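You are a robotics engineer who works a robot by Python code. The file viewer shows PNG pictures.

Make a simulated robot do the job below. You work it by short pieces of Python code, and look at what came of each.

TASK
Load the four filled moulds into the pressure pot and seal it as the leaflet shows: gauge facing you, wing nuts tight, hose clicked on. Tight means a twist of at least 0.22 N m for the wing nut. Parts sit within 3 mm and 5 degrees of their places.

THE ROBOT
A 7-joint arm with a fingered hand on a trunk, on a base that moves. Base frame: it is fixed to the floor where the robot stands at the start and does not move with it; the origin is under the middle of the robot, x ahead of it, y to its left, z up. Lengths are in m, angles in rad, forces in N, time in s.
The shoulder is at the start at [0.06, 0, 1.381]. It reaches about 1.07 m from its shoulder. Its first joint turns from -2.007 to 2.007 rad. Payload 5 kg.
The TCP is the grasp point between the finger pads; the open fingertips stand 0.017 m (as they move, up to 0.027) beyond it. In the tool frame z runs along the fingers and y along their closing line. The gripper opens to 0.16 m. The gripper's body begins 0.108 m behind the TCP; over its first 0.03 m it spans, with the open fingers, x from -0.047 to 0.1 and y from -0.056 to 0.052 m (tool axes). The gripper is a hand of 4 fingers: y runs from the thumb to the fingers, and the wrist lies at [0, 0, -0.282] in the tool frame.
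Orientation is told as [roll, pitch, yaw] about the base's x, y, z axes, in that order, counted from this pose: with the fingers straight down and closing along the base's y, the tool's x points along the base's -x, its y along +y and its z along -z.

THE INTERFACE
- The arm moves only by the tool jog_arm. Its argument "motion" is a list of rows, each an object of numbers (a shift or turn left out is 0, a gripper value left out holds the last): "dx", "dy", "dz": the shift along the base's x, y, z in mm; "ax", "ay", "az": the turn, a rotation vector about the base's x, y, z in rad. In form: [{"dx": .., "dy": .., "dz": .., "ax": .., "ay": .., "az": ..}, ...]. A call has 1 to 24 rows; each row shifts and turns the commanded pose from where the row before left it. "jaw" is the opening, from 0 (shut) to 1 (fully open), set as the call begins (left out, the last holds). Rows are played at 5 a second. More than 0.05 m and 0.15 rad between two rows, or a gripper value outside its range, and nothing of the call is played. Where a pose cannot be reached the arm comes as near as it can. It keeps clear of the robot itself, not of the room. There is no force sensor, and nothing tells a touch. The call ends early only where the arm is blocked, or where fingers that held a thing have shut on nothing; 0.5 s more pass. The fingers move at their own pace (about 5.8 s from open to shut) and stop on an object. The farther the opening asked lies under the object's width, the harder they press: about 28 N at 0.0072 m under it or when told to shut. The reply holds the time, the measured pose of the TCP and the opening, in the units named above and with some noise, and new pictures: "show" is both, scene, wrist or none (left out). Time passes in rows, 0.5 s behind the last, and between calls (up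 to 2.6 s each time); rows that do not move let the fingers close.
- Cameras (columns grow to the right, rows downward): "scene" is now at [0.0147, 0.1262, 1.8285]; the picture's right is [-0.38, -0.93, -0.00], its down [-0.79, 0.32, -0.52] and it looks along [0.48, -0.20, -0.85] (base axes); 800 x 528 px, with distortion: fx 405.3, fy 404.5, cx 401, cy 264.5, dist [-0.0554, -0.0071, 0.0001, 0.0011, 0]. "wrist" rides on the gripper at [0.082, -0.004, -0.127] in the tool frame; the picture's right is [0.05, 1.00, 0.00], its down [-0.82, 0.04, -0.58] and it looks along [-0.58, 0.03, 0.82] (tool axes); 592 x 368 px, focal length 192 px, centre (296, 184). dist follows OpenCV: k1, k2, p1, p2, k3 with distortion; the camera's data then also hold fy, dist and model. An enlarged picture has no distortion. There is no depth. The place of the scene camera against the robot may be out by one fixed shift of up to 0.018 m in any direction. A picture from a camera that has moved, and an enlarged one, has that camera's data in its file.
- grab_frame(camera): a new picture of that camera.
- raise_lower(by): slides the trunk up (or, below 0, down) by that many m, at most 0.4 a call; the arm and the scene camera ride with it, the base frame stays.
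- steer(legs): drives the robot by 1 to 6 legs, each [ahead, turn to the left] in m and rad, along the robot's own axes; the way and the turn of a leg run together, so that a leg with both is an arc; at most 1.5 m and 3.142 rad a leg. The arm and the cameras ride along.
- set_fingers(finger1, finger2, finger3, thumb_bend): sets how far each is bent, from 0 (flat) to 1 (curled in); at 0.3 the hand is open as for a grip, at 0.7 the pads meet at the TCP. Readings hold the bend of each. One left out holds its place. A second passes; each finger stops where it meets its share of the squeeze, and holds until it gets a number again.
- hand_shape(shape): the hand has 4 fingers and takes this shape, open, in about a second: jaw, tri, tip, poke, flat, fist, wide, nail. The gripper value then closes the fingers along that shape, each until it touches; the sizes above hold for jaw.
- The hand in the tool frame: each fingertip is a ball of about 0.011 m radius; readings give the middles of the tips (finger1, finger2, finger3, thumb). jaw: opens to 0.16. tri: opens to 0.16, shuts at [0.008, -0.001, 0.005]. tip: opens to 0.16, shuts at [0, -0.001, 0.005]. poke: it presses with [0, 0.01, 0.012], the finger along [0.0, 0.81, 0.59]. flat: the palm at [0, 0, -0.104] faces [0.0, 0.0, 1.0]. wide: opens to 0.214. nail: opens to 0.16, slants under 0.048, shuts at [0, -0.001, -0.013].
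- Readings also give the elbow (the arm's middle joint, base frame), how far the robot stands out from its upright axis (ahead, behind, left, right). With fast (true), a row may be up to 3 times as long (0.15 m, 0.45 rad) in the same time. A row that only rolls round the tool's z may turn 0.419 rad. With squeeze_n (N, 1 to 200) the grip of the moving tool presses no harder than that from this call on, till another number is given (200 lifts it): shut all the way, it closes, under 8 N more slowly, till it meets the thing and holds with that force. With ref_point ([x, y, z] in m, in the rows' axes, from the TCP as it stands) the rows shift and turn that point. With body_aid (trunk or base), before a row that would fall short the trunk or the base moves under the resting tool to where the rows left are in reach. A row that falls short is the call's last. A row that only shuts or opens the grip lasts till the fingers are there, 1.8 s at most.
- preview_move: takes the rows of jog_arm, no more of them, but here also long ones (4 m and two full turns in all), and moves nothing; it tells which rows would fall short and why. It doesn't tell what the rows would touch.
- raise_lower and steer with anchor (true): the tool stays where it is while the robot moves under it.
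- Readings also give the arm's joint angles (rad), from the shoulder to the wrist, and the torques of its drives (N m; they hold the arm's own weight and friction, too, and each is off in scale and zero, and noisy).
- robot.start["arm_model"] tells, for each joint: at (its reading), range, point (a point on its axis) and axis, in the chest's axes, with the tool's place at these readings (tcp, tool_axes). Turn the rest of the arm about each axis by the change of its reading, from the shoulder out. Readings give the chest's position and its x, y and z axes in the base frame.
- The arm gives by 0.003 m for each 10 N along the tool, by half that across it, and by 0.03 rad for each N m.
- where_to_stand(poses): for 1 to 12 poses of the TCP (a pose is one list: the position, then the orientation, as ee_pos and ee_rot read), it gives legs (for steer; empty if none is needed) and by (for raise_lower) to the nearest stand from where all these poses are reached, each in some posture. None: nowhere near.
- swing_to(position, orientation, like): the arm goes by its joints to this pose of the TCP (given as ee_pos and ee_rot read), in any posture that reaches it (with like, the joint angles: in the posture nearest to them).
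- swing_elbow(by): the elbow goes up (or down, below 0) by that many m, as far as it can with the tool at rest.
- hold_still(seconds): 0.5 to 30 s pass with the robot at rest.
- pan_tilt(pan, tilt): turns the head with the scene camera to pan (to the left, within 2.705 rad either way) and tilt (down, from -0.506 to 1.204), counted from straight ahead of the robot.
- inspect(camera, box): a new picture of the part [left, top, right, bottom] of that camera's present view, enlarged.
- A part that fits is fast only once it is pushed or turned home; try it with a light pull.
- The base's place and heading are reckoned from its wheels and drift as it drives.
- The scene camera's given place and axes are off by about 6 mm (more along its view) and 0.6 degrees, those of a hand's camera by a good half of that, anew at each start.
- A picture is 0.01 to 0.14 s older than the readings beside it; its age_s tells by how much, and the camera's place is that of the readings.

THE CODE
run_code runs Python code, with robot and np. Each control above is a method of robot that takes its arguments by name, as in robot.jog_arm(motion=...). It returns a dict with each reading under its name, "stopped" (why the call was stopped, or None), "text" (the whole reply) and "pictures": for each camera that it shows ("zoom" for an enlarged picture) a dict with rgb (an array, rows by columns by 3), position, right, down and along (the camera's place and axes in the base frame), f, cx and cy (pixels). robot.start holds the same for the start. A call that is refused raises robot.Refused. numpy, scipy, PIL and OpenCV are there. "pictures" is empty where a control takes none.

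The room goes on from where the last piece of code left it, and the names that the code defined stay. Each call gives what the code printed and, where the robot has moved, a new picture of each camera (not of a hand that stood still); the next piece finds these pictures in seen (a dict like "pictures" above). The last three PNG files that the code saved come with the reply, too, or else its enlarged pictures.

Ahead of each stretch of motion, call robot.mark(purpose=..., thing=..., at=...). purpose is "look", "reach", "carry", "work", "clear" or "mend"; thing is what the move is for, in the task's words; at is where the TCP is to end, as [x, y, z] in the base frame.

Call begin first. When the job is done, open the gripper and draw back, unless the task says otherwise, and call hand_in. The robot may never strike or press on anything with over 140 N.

Request:
begin()

```text
The code runs in /workdir/runs/start0.
clock: 0.0
ee_pos: [0.2929, -0.4097, 1.0874]
ee_rot: [0.0, -0.001, 0.0]
gripper_width: 0.1599
shape: jaw
bend: [0.3, 0.3, 0.3, 0.3]
fingertips: [[0.0304, 0.0898, 0.0069], [-0.0001, 0.0902, 0.0069], [-0.03, 0.09, 0.0067], [-0.0005, -0.0918, 0.0038]]
joint angles: [1.55, 0.644, 0.585, 2.053, -0.792, 0.719, -2.306]
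joint torques: [0.04, -20.96, 9.42, -5.13, 0.45, -0.12, 0.16]
elbow: [0.0876, -0.2566, 1.6699]
trunk travel left (down, up): [-0.99, 0.0]
robot x, y, heading: [-0.0012, -0.0008, -0.003]
stands out: [0.359, 0.302, 0.345, 0.518]
chest position: [-0.0008, 0.0, 1.3805]
chest axes: [[1.0, 0.0, 0.0], [0.0, 1.0, 0.0001], [0.0, -0.0001, 1.0]]
head pan, tilt: [-0.384, 1.025]
at 0 s; pictures: scene, wrist
```

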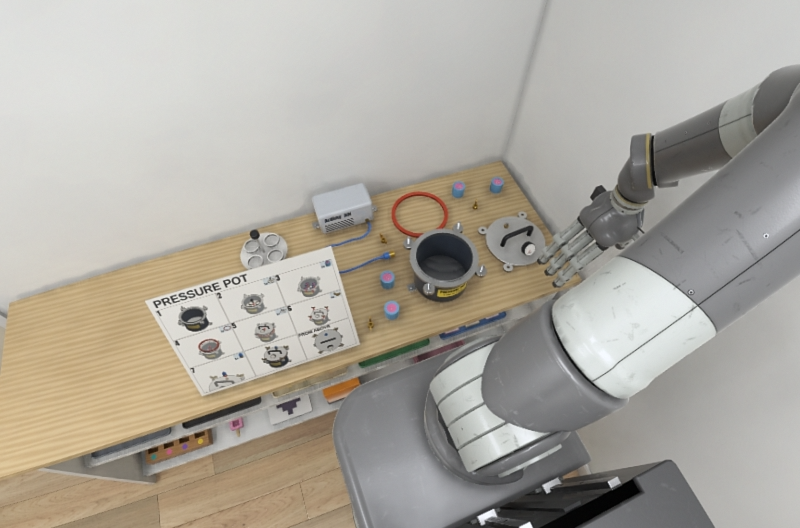

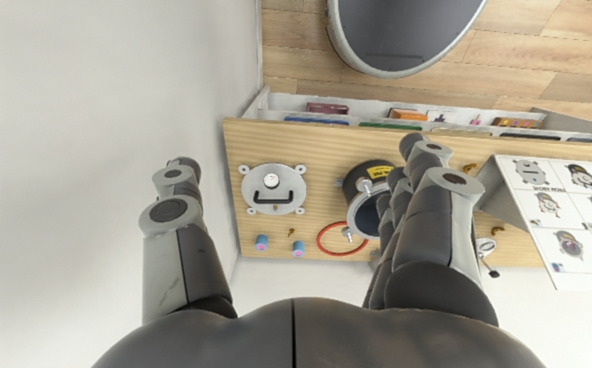

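```python
print(robot.start.keys())
print(robot.start['arm_model'])
for k,v in robot.start['pictures'].items():
    print(k,{a:b for a,b in v.items() if a!='rgb'})
r=robot.inspect(camera='scene',box=[140,240,370,400])
print(r['text']); print({a:b for a,b in r['pictures']['zoom'].items() if a!='rgb'}, r['pictures']['zoom']['rgb'].shape)
r=robot.inspect(camera='scene',box=[350,160,570,340])
r=robot.inspect(camera='scene',box=[220,170,420,300])
```

```text
dict_keys(['stopped', 'text', 'clock', 'ee_pos', 'ee_rot', 'gripper_width', 'shape', 'bend', 'fingertips', 'joint angles', 'joint torques', 'elbow', 'trunk travel left (down, up)', 'robot x, y, heading', 'stands out', 'chest position', 'chest axes', 'head pan, tilt', 'pictures', 'arm_model'])
{'at': [1.54933, 0.64368, 0.58399, 2.05251, -0.79255, 0.71925, -2.30541], 'range': [[-1.95477, 1.95477], [-0.31416, 2.70526], [-2.56563, 2.56563], [0.03491, 2.56563], [-2.86234, 2.86234], [-2.86234, 2.86234], [-3.00197, 3.00197]], 'point': [[0.06, 0.0001, -0.0999], [0.06, 0.0001, 0.0001], [0.0615, -0.0695, 0.0929], [0.0873, -0.2579, 0.2898], [0.1604, -0.329, 0.2062], [0.2928, -0.41, -0.0115], [0.2928, -0.41, -0.0815]], 'axis': [[0.0, -0.0001, -1.0], [0.9998, 0.0214, 0.0], [0.0129, -0.5999, 0.8], [0.8246, 0.4589, 0.3309], [0.4953, -0.3029, -0.8142], [0.5804, 0.6425, -0.5002], [0.0001, -0.0002, -1.0]], 'slides': [False, False, False, False, False, False, False], 'tcp': [0.2929, -0.41, -0.2932], 'tool_axes': [[-1.0, -0.0001, -0.0001], [-0.0001, 1.0, -0.0002], [0.0001, -0.0002, -1.0]]}
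scene {'position': array([0.0147, 0.1262, 1.8285]), 'right': array([-3.75e-01, -9.27e-01, -1.00e-04]), 'down': array([-0.7918,  0.3203, -0.5201]), 'along': array([ 0.4822, -0.195 , -0.8541]), 'f': 405.3, 'cx': 401.0, 'cy': 264.5, 'fy': 404.5, 'dist': array([-0.0554, -0.0071,  0.0001,  0.0011,  0.    ]), 'model': 'radial', 'age_s': 0.04}
wrist {'position': array([ 0.2123, -0.4148,  1.2145]), 'right': array([-5.170e-02,  9.987e-01, -4.000e-04]), 'down': array([0.8147, 0.0424, 0.5784]), 'along': array([ 0.5776,  0.0297, -0.8158]), 'f': 192.2, 'cx': 296.0, 'cy': 184.0, 'age_s': 0.037}
3.16 times; it has an f, cx and cy of its own
{'position': array([0.0147, 0.1262, 1.8285]), 'right': array([-3.75e-01, -9.27e-01, -1.00e-04]), 'down': array([-0.7918,  0.3203, -0.5201]), 'along': array([ 0.4822, -0.195 , -0.8541]), 'f': 1281.7, 'cx': 877.2, 'cy': 79.9, 'age_s': 0.04} (525, 800, 3)
at 0 s; pictures: 002_zoom.png, 003_zoom.png, 004_zoom.png
```

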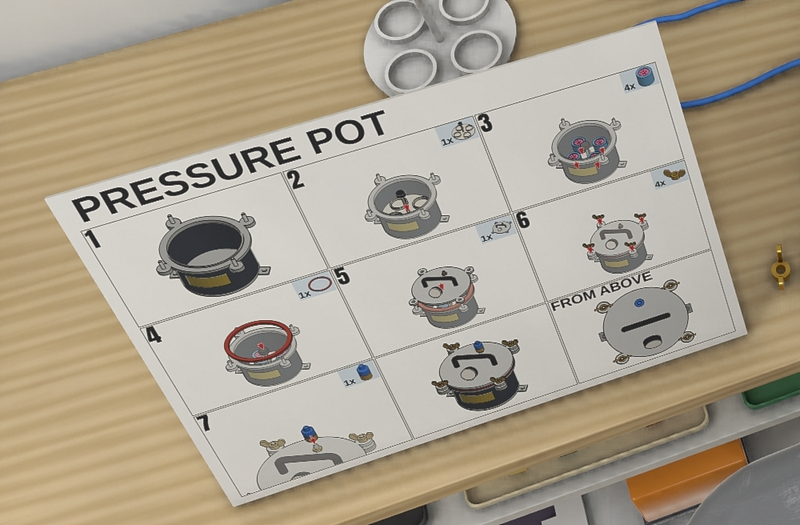

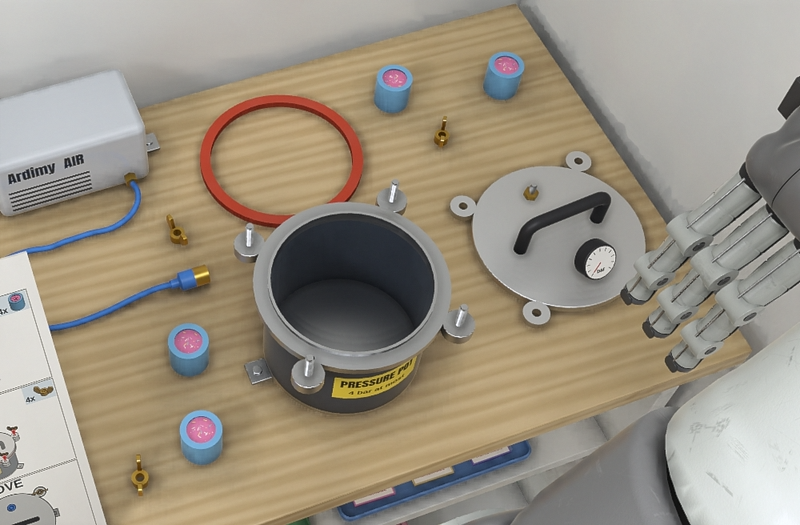

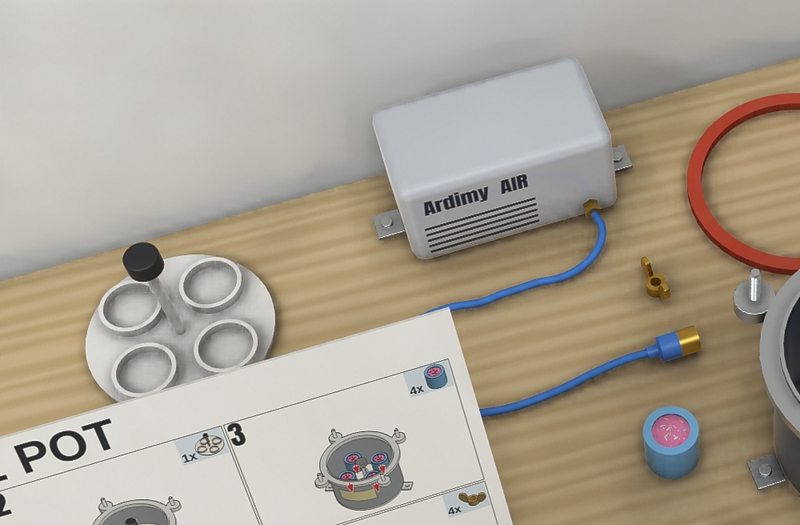

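```python
from PIL import Image
import cv2
def zoom(cam,box):
    return robot.inspect(camera=cam,box=box)['pictures']['zoom']
def save(img,name): Image.fromarray(np.asarray(img).astype(np.uint8)).save(name)
ims=[]
for b in ([215,280,285,326],[275,255,345,301],[175,322,245,368],[232,303,302,349],[288,285,358,331],[195,350,265,396],[245,333,315,379],[292,317,362,363]):
    ims.append(zoom('scene',b)['rgb'])
print([i.shape for i in ims])
ims=[cv2.resize(i,(800,525)) for i in ims]
save(np.vstack([np.hstack(ims[0:2]),np.hstack(ims[2:4])]),'a.png')
save(np.vstack([np.hstack(ims[4:6]),np.hstack(ims[6:8])]),'b.png')
```

```text
[(525, 800, 3), (525, 800, 3), (525, 800, 3), (525, 800, 3), (525, 800, 3), (525, 800, 3), (525, 800, 3), (525, 800, 3)]
at 0 s; pictures: a.png, b.png
```

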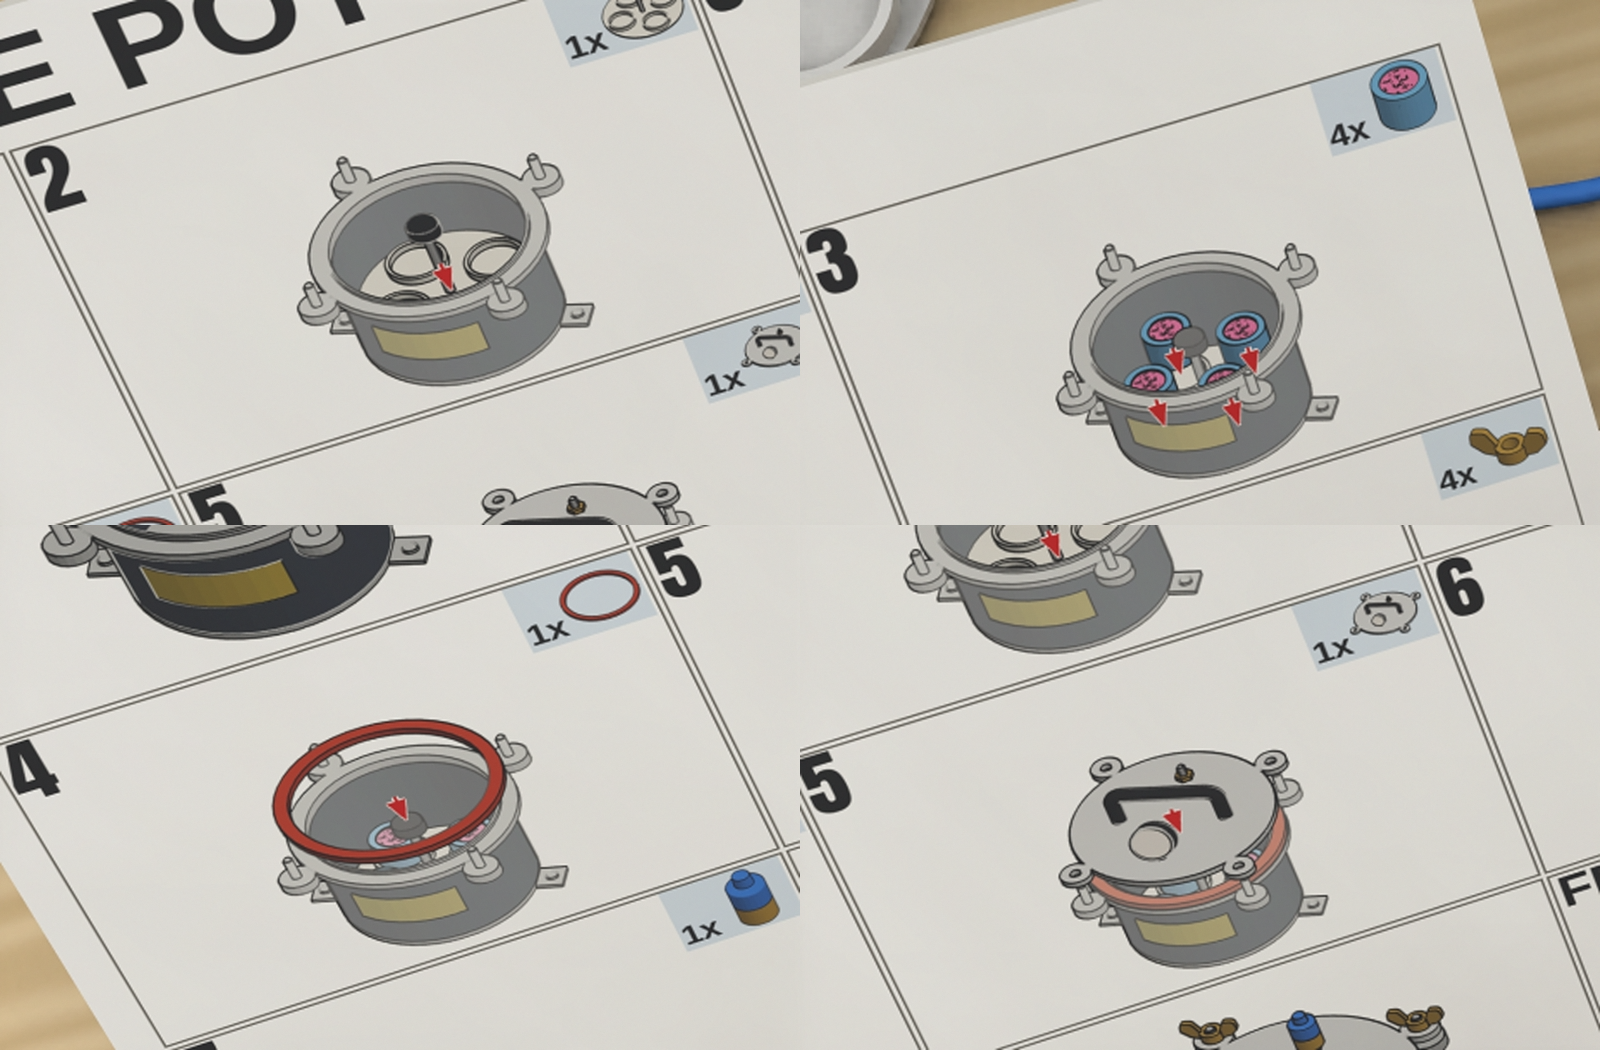

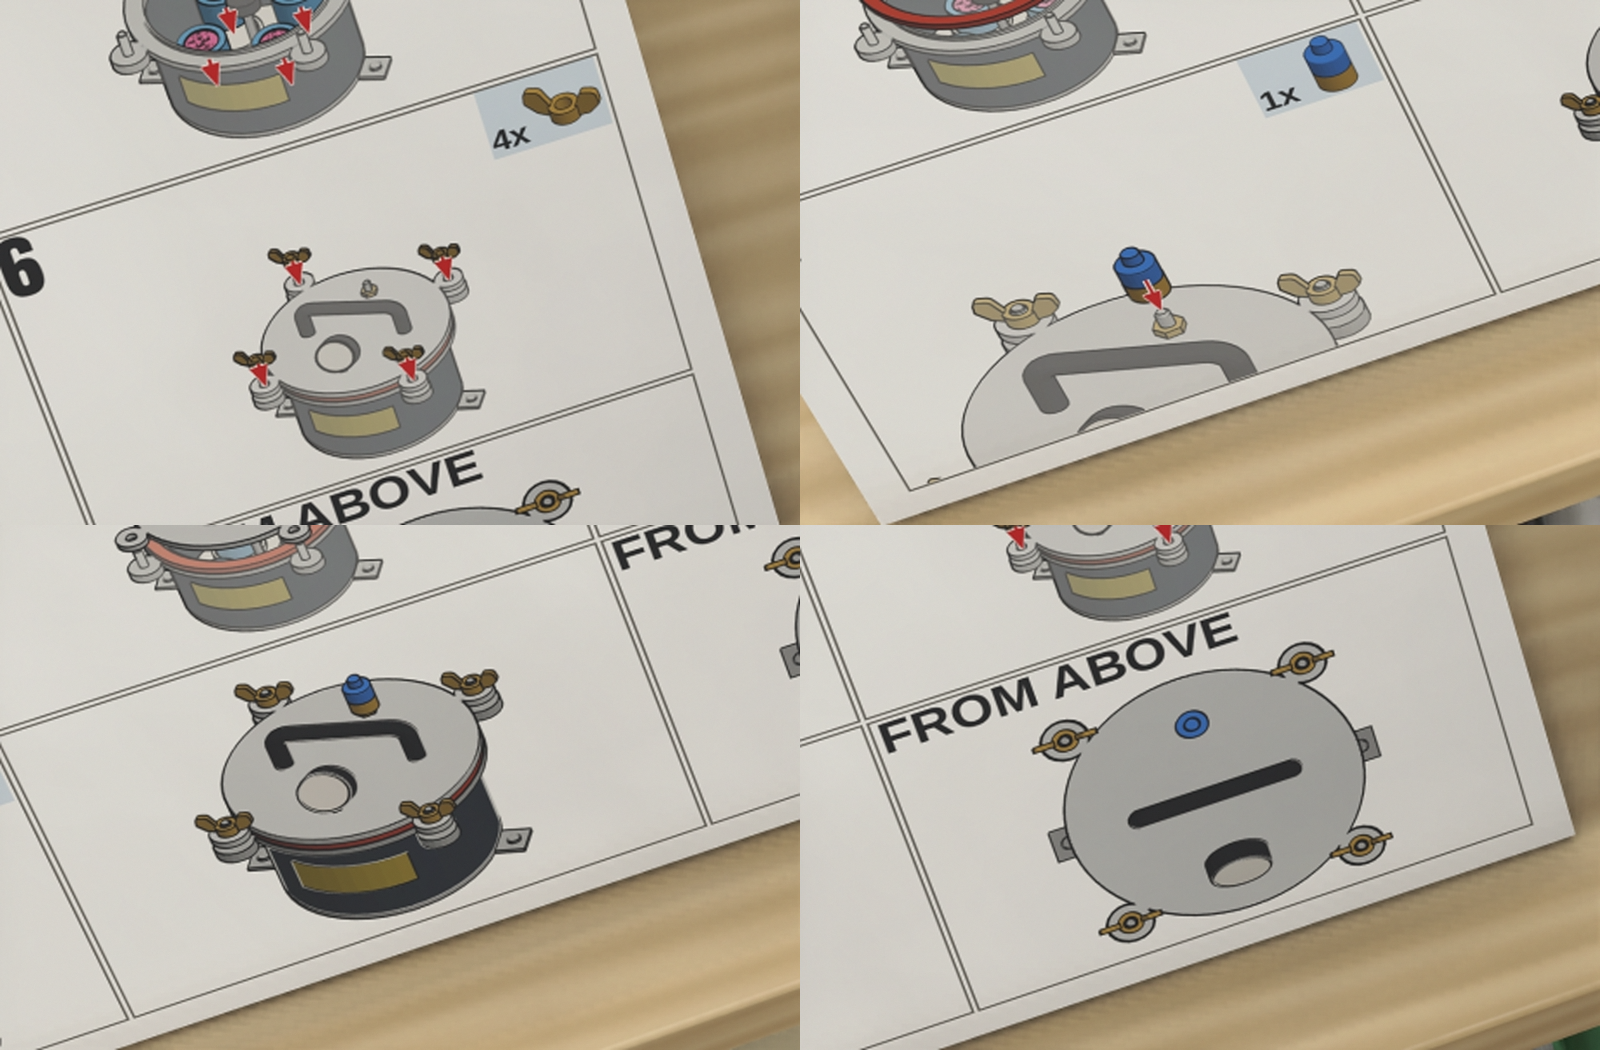

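```python
Z={}
Z['s_pot']=zoom('scene',[385,222,505,307])
Z['s_lid']=zoom('scene',[455,195,575,280])
Z['w_lid']=zoom('wrist',[220,150,400,268])
for k in Z: 
    print(k,{a:b for a,b in Z[k].items() if a!='rgb'},Z[k]['rgb'].shape)
    save(cv2.resize(Z[k]['rgb'],None,fx=2,fy=2,interpolation=cv2.INTER_CUBIC),k+'.png')
```

```text
s_pot {'position': array([0.0147, 0.1262, 1.8285]), 'right': array([-3.75e-01, -9.27e-01, -1.00e-04]), 'down': array([-0.7918,  0.3203, -0.5201]), 'along': array([ 0.4822, -0.195 , -0.8541]), 'f': 2488.0, 'cx': 128.6, 'cy': 262.6, 'age_s': 0.04} (525, 800, 3)
s_lid {'position': array([0.0147, 0.1262, 1.8285]), 'right': array([-3.75e-01, -9.27e-01, -1.00e-04]), 'down': array([-0.7918,  0.3203, -0.5201]), 'along': array([ 0.4822, -0.195 , -0.8541]), 'f': 2469.2, 'cx': -300.6, 'cy': 428.9, 'age_s': 0.04} (525, 800, 3)
w_lid {'position': array([ 0.2123, -0.4148,  1.2145]), 'right': array([-5.170e-02,  9.987e-01, -4.000e-04]), 'down': array([0.8147, 0.0424, 0.5784]), 'along': array([ 0.5776,  0.0297, -0.8158]), 'f': 599.4, 'cx': 252.3, 'cy': 106.0, 'age_s': 0.037} (368, 592, 3)
at 0 s; pictures: s_pot.png, s_lid.png, w_lid.png
```

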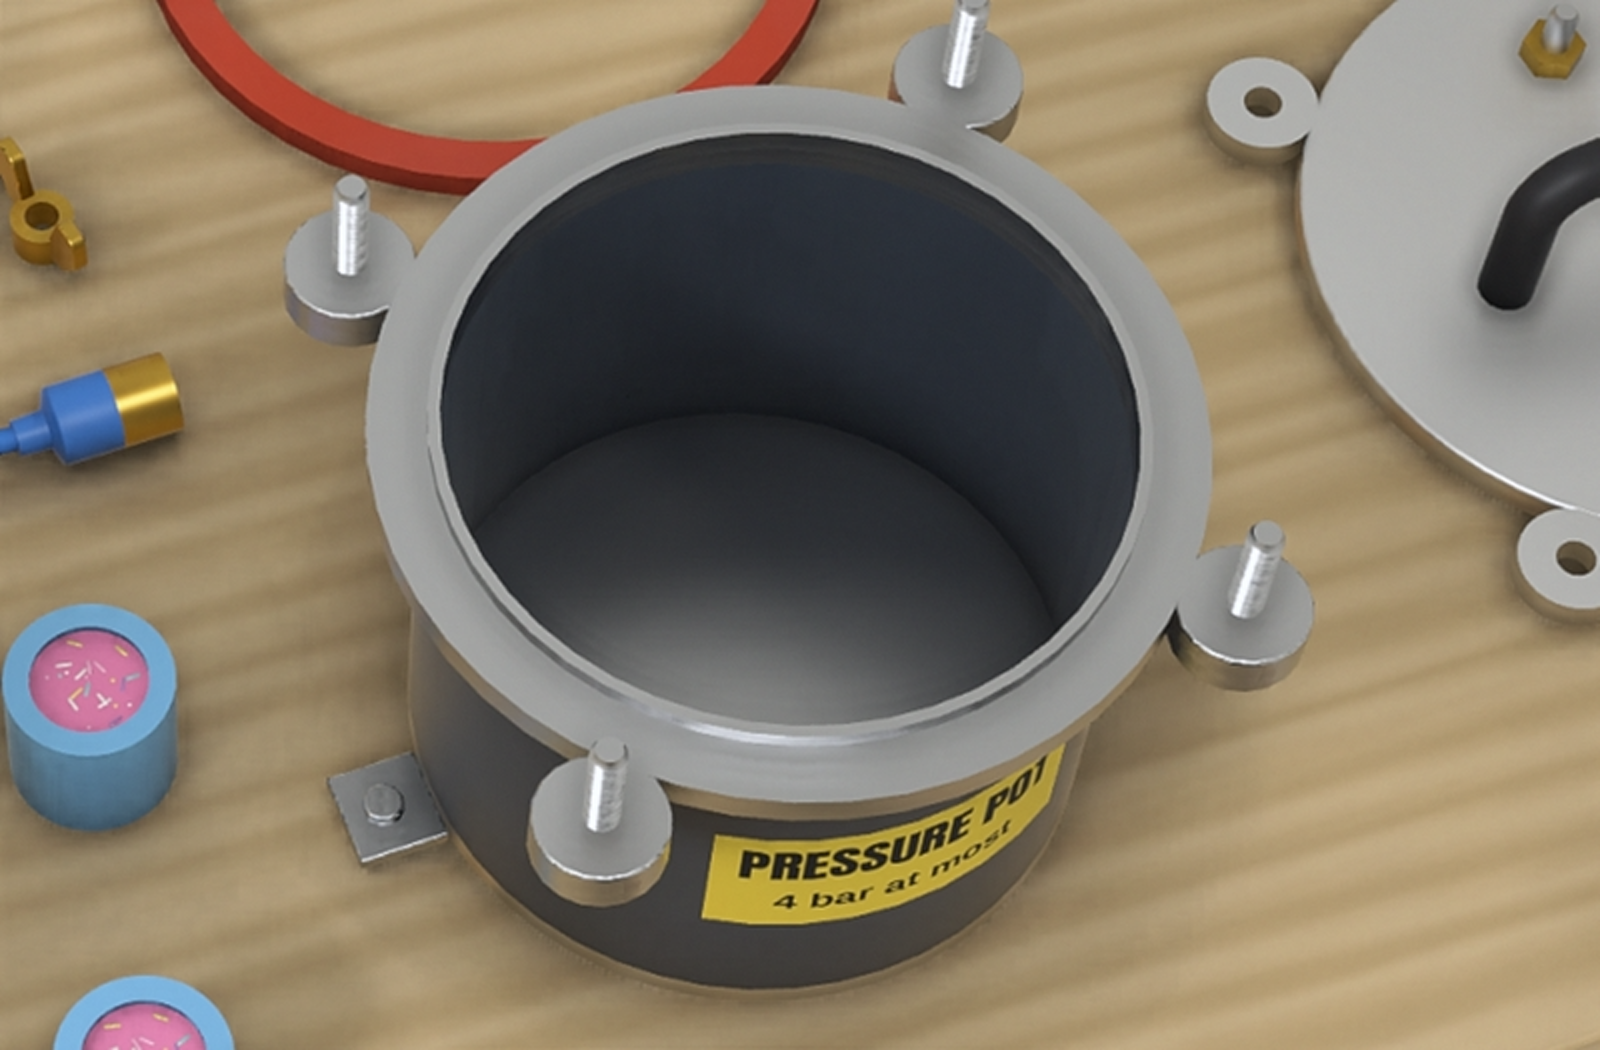

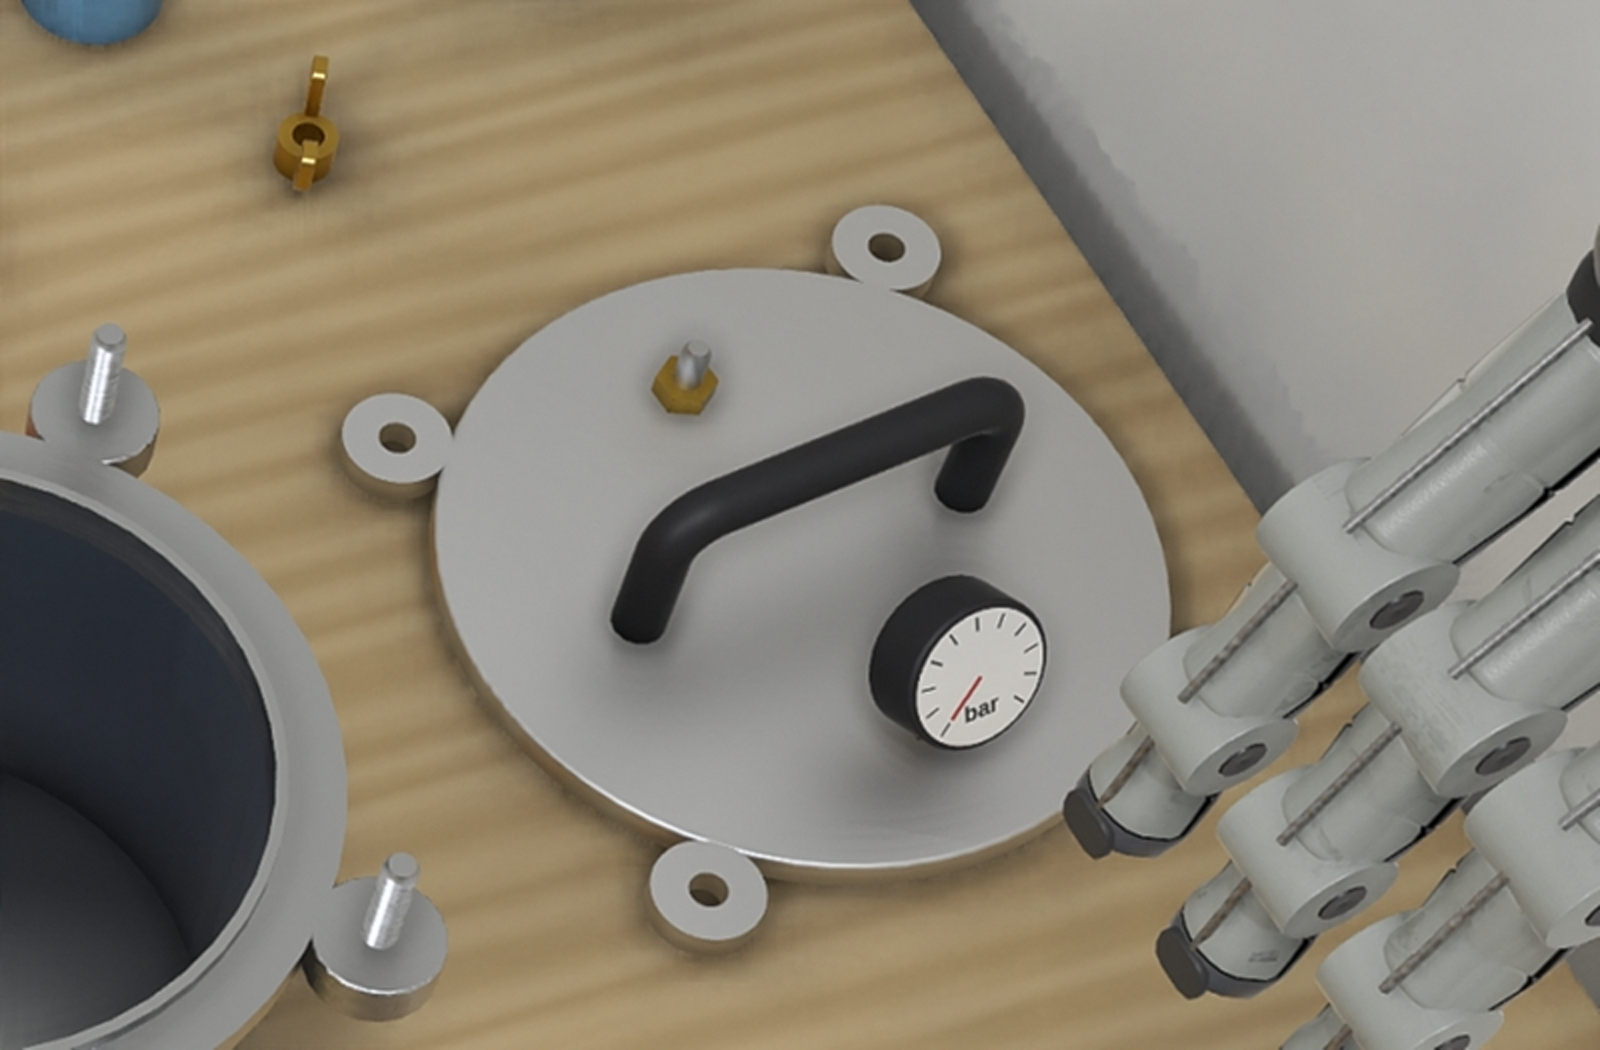

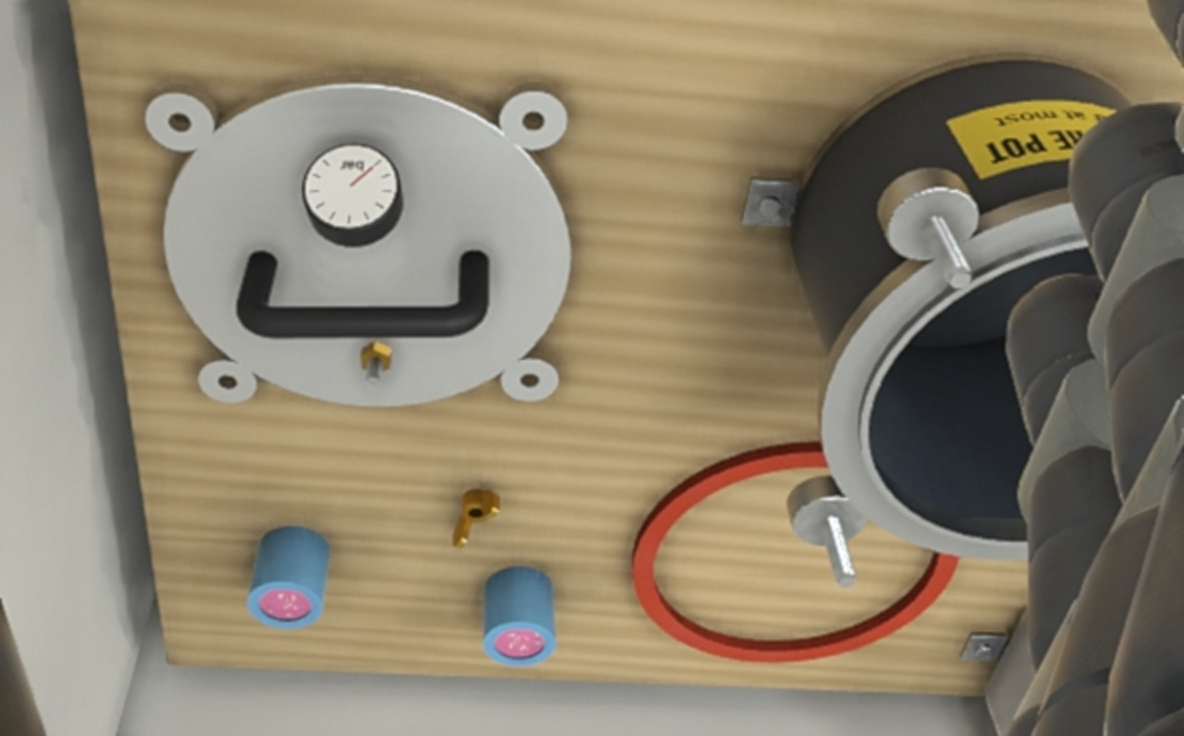

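```python
np.set_printoptions(precision=4,suppress=True,linewidth=160)
from scipy.spatial.transform import Rotation as Rot
from scipy.optimize import least_squares
def ray(p,u,v):
    if 'dist' in p and p['dist'] is not None:
        K=np.array([[p['f'],0,p['cx']],[0,p['fy'],p['cy']],[0,0,1]])
        x,y=cv2.undistortPoints(np.array([[[u,v]]],float),K,np.array(p['dist']))[0,0]
    else:
        x,y=(u-p['cx'])/p['f'],(v-p['cy'])/p['f']
    d=x*np.array(p['right'])+y*np.array(p['down'])+np.array(p['along'])
    return np.array(p['position']),d/np.linalg.norm(d)
def onz(p,u,v,z):
    o,d=ray(p,u,v); return o+d*(z-o[2])/d[2]
def proj(p,P):
    P=np.atleast_2d(P)-np.array(p['position'])
    x,y,z=P@np.array(p['right']),P@np.array(p['down']),P@np.array(p['along'])
    x=x/z;y=y/z
    if 'dist' in p and p['dist'] is not None:
        k1,k2,p1,p2,k3=p['dist']; r2=x*x+y*y; s=1+k1*r2+k2*r2**2+k3*r2**3
        x,y=x*s+2*p1*x*y+p2*(r2+2*x*x),y*s+p1*(r2+2*y*y)+2*p2*x*y
        return np.c_[p['f']*x+p['cx'],p['fy']*y+p['cy']]
    return np.c_[p['f']*x+p['cx'],p['f']*y+p['cy']]
def tri(rays):
    A=np.zeros((3,3));b=np.zeros(3)
    for o,d in rays:
        M=np.eye(3)-np.outer(d,d);A+=M;b+=M@o
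    P=np.linalg.solve(A,b)
    return P,[round(float(np.linalg.norm(np.cross(P-o,d))),4) for o,d in rays]
pairs={'earFL':((708,889),(534,120)),'earBL':((397,437),(529,380)),'earBR':((886,247),(228,382)),'studFR':((400,865),(960,278)),'studBR':((110,335),(846,578)),'nip':((697,350),(374,375)),'nut':((308,133),(476,512))}
for k,(a,b) in pairs.items():
    print(k,tri([ray(Z['s_lid'],a[0]/2,a[1]/2),ray(Z['w_lid'],b[0]/2,b[1]/2)]))
Z['w_left']=zoom('wrist',[420,140,592,300])
save(cv2.resize(Z['w_left']['rgb'],None,fx=2,fy=2,interpolation=cv2.INTER_CUBIC),'a.png')
```

```text
earFL (array([ 0.4579, -0.3919,  0.8118]), [0.0045, 0.0045])
earBL (array([ 0.606 , -0.3863,  0.8052]), [0.0072, 0.0072])
earBR (array([ 0.6083, -0.5271,  0.8124]), [0.0081, 0.0081])
studFR (array([ 0.4311, -0.2697,  0.9381]), [0.0052, 0.0052])
studBR (array([ 0.5783, -0.273 ,  0.9355]), [0.0082, 0.0082])
nip (array([ 0.5892, -0.4579,  0.825 ]), [0.0084, 0.0084])
nut (array([ 0.7021, -0.4091,  0.805 ]), [0.0091, 0.0091])
at 0 s; pictures: a.png
```

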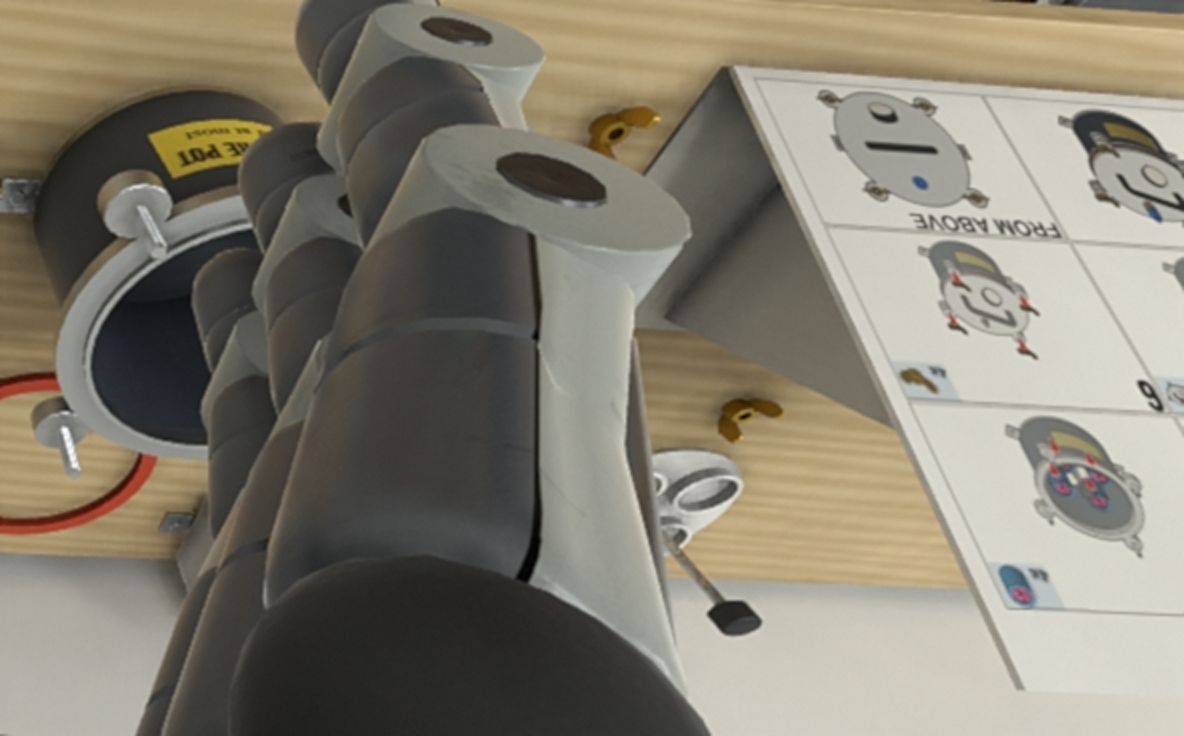

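```python
S0=robot.start['pictures']['scene'];W0=robot.start['pictures']['wrist']
for k,(u,v,z) in dict(rack=(265,250,.805),m1=(459,186,.84),m2=(497,182,.84),m3=(387.5,276.5,.84),m4=(392,306.5,.84),n1=(475.5,206,.81),n2=(384,239,.81),n3=(371,324,.81),gask=(420,214,.805),pot=(443,257,.915),hose=(389,256,.81),lid=(515,240,.81),tblFR=(588,276,.8),tblBR=(502,161,.8),tblBL=(10,303,.8),leafFR=(359,345,.8),leafFL=(202,395,.8),compL=(317,227,.8),compR=(374,207,.8)).items():
    print(k,onz(S0,u,v,z))
print('nut4',onz(Z['w_left'],743/2,414/2,.81))
print('leaf top R',tri([ray(S0,330,246),ray(Z['w_left'],1020/2,690/2)]))
print('leaf bot R',tri([ray(S0,359,345),ray(Z['w_left'],730/2,68/2)]))
print('knob',tri([ray(S0,254.5,233),ray(Z['w_left'],738/2,622/2)]))
print('stand back',onz(Z['w_left'],668/2,322/2,.8))
Z['s_rack']=zoom('scene',[225,220,305,275])
Z['s_hand']=zoom('scene',[525,170,665,300])
save(cv2.resize(Z['s_rack']['rgb'],None,fx=2,fy=2,interpolation=cv2.INTER_CUBIC),'a.png')
save(cv2.resize(Z['s_hand']['rgb'],None,fx=2,fy=2,interpolation=cv2.INTER_CUBIC),'b.png')
save(cv2.resize(W0['rgb'],None,fx=2.5,fy=2.5,interpolation=cv2.INTER_CUBIC),'c.png')
```

```text
rack [0.796  0.2572 0.805 ]
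m1 [ 0.7795 -0.3863  0.84  ]
m2 [ 0.749  -0.5102  0.84  ]
m3 [ 0.5504 -0.0496  0.84  ]
m4 [ 0.4591 -0.0274  0.84  ]
n1 [ 0.7052 -0.413   0.81  ]
n2 [ 0.6941 -0.0924  0.81  ]
n3 [0.4452 0.0397 0.81  ]
gask [ 0.7456 -0.235   0.805 ]
pot [ 0.5102 -0.1951  0.915 ]
hose [ 0.6307 -0.0843  0.81  ]
lid [ 0.5403 -0.4635  0.81  ]
tblFR [ 0.3514 -0.6054  0.8   ]
tblBR [ 0.8604 -0.6021  0.8   ]
tblBL [0.9116 1.0352 0.8   ]
leafFR [0.4046 0.089  0.8   ]
leafFL [0.4253 0.5037 0.8   ]
compL [0.8238 0.0854 0.8   ]
compR [ 0.8321 -0.1095  0.8   ]
nut4 [0.6412 0.2295 0.81  ]
leaf top R (array([0.5598, 0.0845, 1.0413]), [0.0078, 0.0078])
leaf bot R (array([0.408 , 0.0885, 0.7815]), [0.0034, 0.0034])
knob (array([0.7967, 0.2669, 0.8784]), [0.0113, 0.0113])
stand back [0.5709 0.1416 0.8   ]
at 0 s; pictures: a.png, b.png, c.png
```

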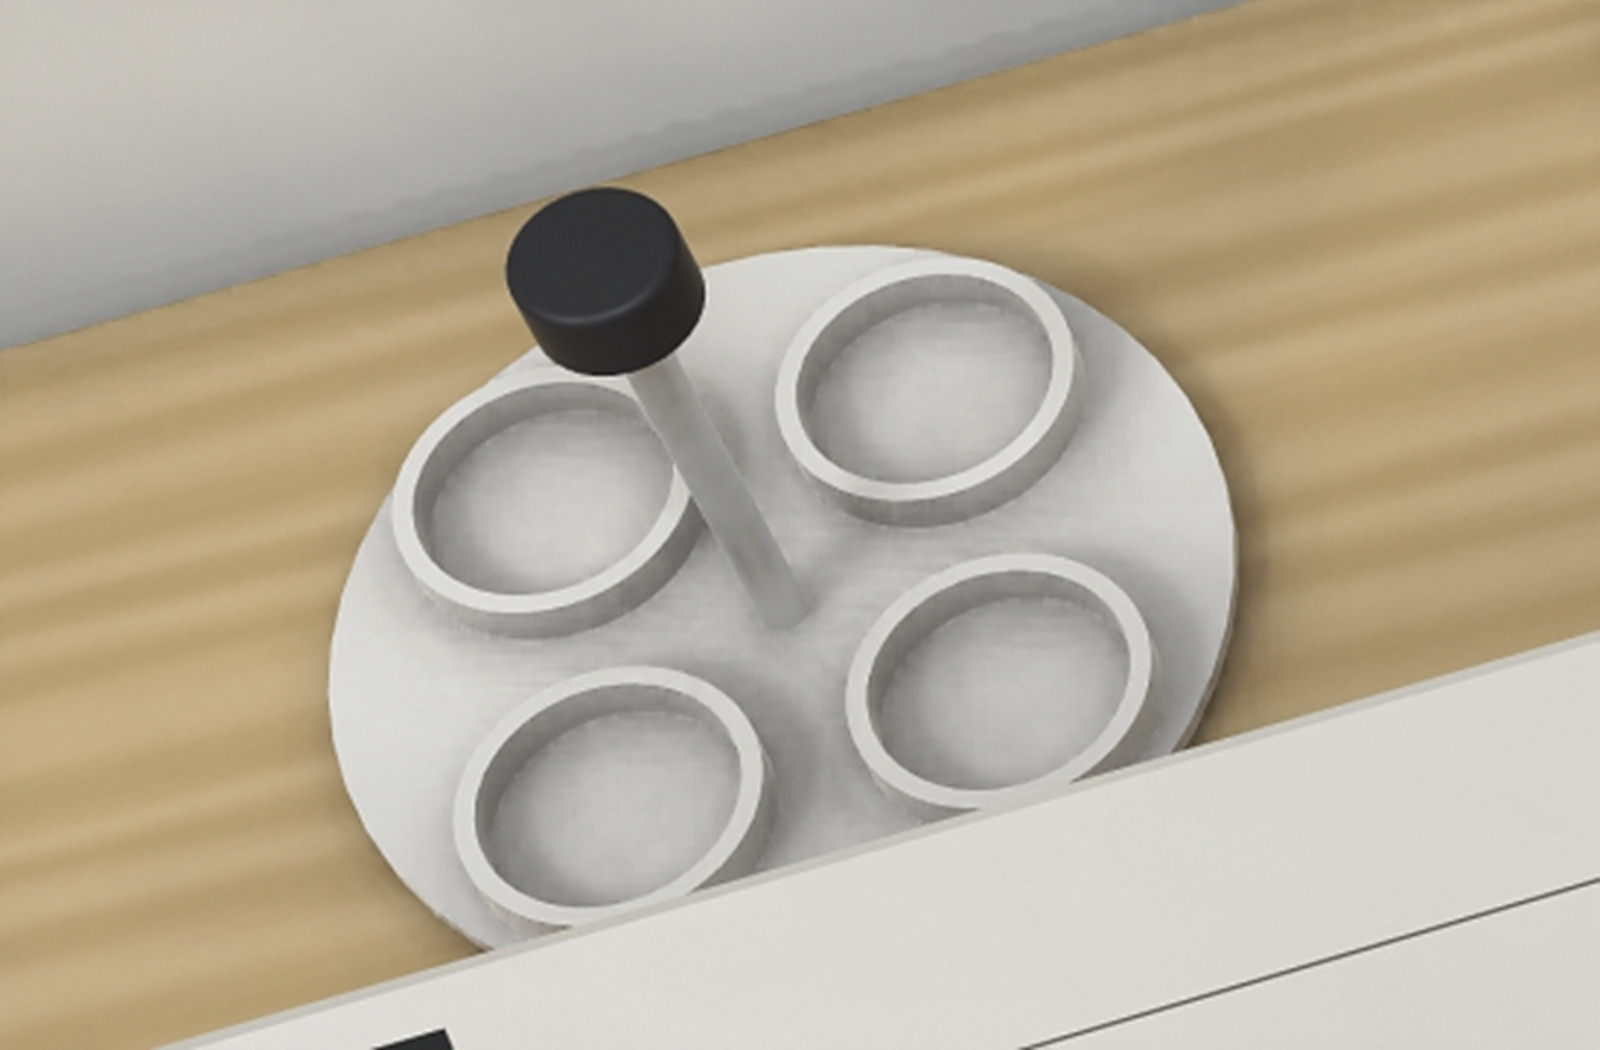

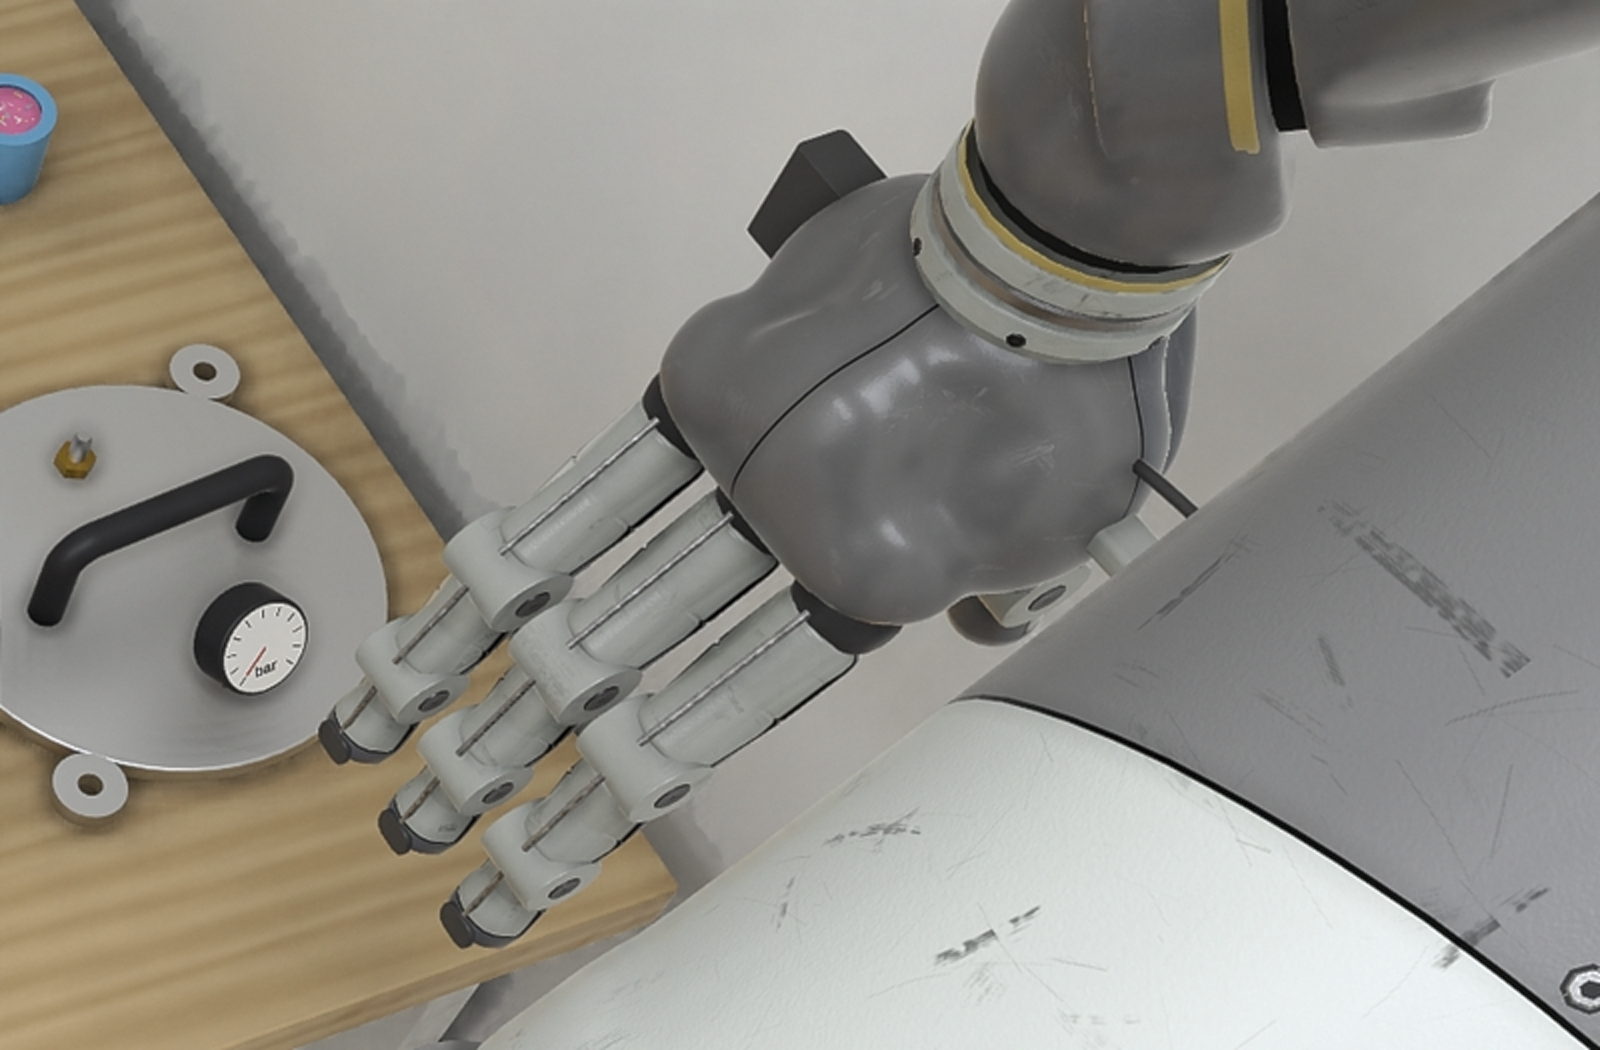

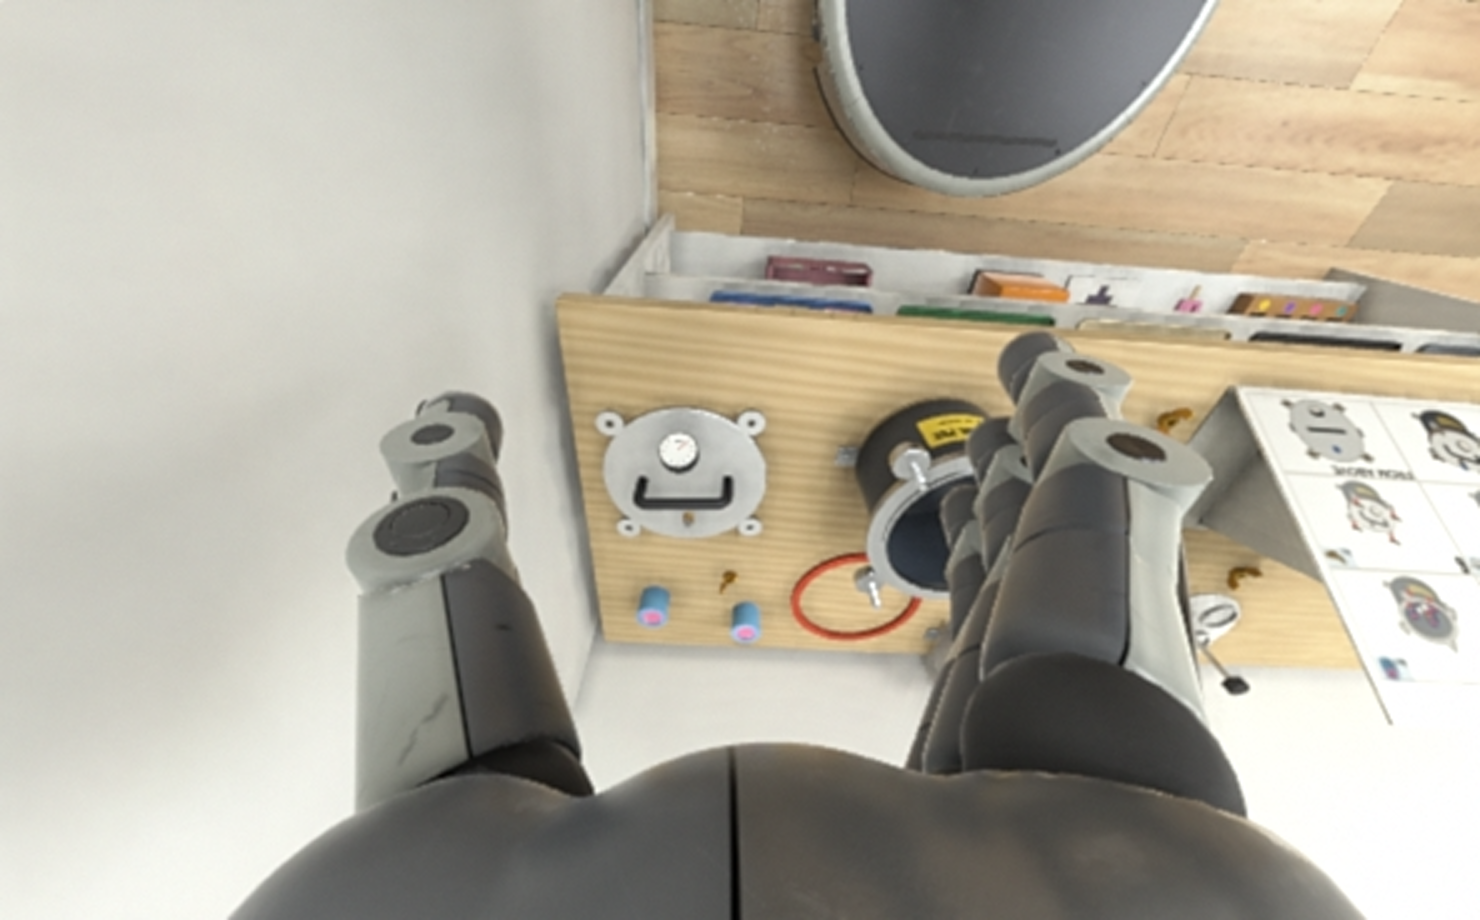

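```python
for i in range(2):
    r=robot.grab_frame(camera='wrist'); print(r.keys(), r['text'], r['pictures']['wrist']['position'],r['pictures']['wrist']['along'])
R0=np.diag([-1.,1,-1])
def rpy2R(r): return Rot.from_euler('xyz',r).as_matrix()@R0
def R2rpy(R): return Rot.from_matrix(R@R0).as_euler('xyz')
AM=robot.start['arm_model']
Aq=np.array(AM['at']);Ap=np.array(AM['point']);Aa=np.array(AM['axis']);Aa/=np.linalg.norm(Aa,axis=1)[:,None];Ar=np.array(AM['range'])
def fk(q,cz=1.3805):
    R=np.eye(3);t=np.zeros(3);pts=[];axs=[]
    for i in range(7):
        pts.append(R@Ap[i]+t);axs.append(R@Aa[i])
        Ri=Rot.from_rotvec(Aa[i]*(q[i]-Aq[i])).as_matrix()
        t=t+R@(Ap[i]-Ri@Ap[i]);R=R@Ri
    c=np.array([0,0,cz])
    return R@np.array(AM['tcp'])+t+c,R@np.array(AM['tool_axes']).T,np.array(pts)+c,np.array(axs)
for q4 in (0.035,0.2,0.4,0.6,0.8,1.0):
    q=Aq.copy();q[3]=q4;p=fk(q)[2];print(q4,np.linalg.norm(p[5]-p[1]))
for nm,P in dict(rack=[.797,.26,.88,0,0,0],m2=[.749,-.51,.83,0,0,0],m1=[.78,-.386,.83,0,0,0],n1=[.705,-.413,.81,0,0,0],gask=[.745,-.235,.81,0,0,0]).items():
    print(nm,robot.where_to_stand(poses=[P])['text'])
print(robot.where_to_stand(poses=[[.797,.26,.88,0,0,0],[.749,-.51,.83,0,0,0]])['text'])
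print('cabinet foot',onz(W0,670/2.5,230/2.5,0),onz(W0,1360/2.5,285/2.5,0),'base front',onz(W0,985/2.5,196/2.5,.25), 'wall',onz(W0,655/2.5,100/2.5,0))
```

```text
dict_keys(['stopped', 'text', 'taken', 'pictures']) taken [ 0.2123 -0.4148  1.2145] [ 0.5776  0.0297 -0.8158]
dict_keys(['stopped', 'text', 'taken', 'pictures']) taken [ 0.2123 -0.4148  1.2145] [ 0.5776  0.0297 -0.8158]
0.035 0.7813139981612536
0.2 0.784043142103602
0.4 0.7802023183106125
0.6 0.7685664796354307
0.8 0.7492519111569081
1.0 0.7224516402178215
rack legs: [[0.0, 1.107], [0.1677, 0.0], [0.0, -1.107]]
by: -0.2
m2 legs: [[0.0, -1.25], [0.2372, 0.0], [0.0, 1.25]]
by: -0.2
m1 legs: [[0.0, -1.25], [0.2372, 0.0], [0.0, 1.25]]
by: -0.2
n1 legs: [[0.0, -1.25], [0.2372, 0.0], [0.0, 1.25]]
by: -0.1
gask legs: [[0.0, -1.107], [0.1677, 0.0], [0.0, 1.107]]
by: -0.2
legs: None
by: None
cabinet foot [ 0.4292 -0.5661  0.    ] [0.4656 1.126  0.    ] base front [0.3004 0.0238 0.25  ] wall [ 0.1893 -0.5886  0.    ]
at 0 s; pictures: scene, wrist
```

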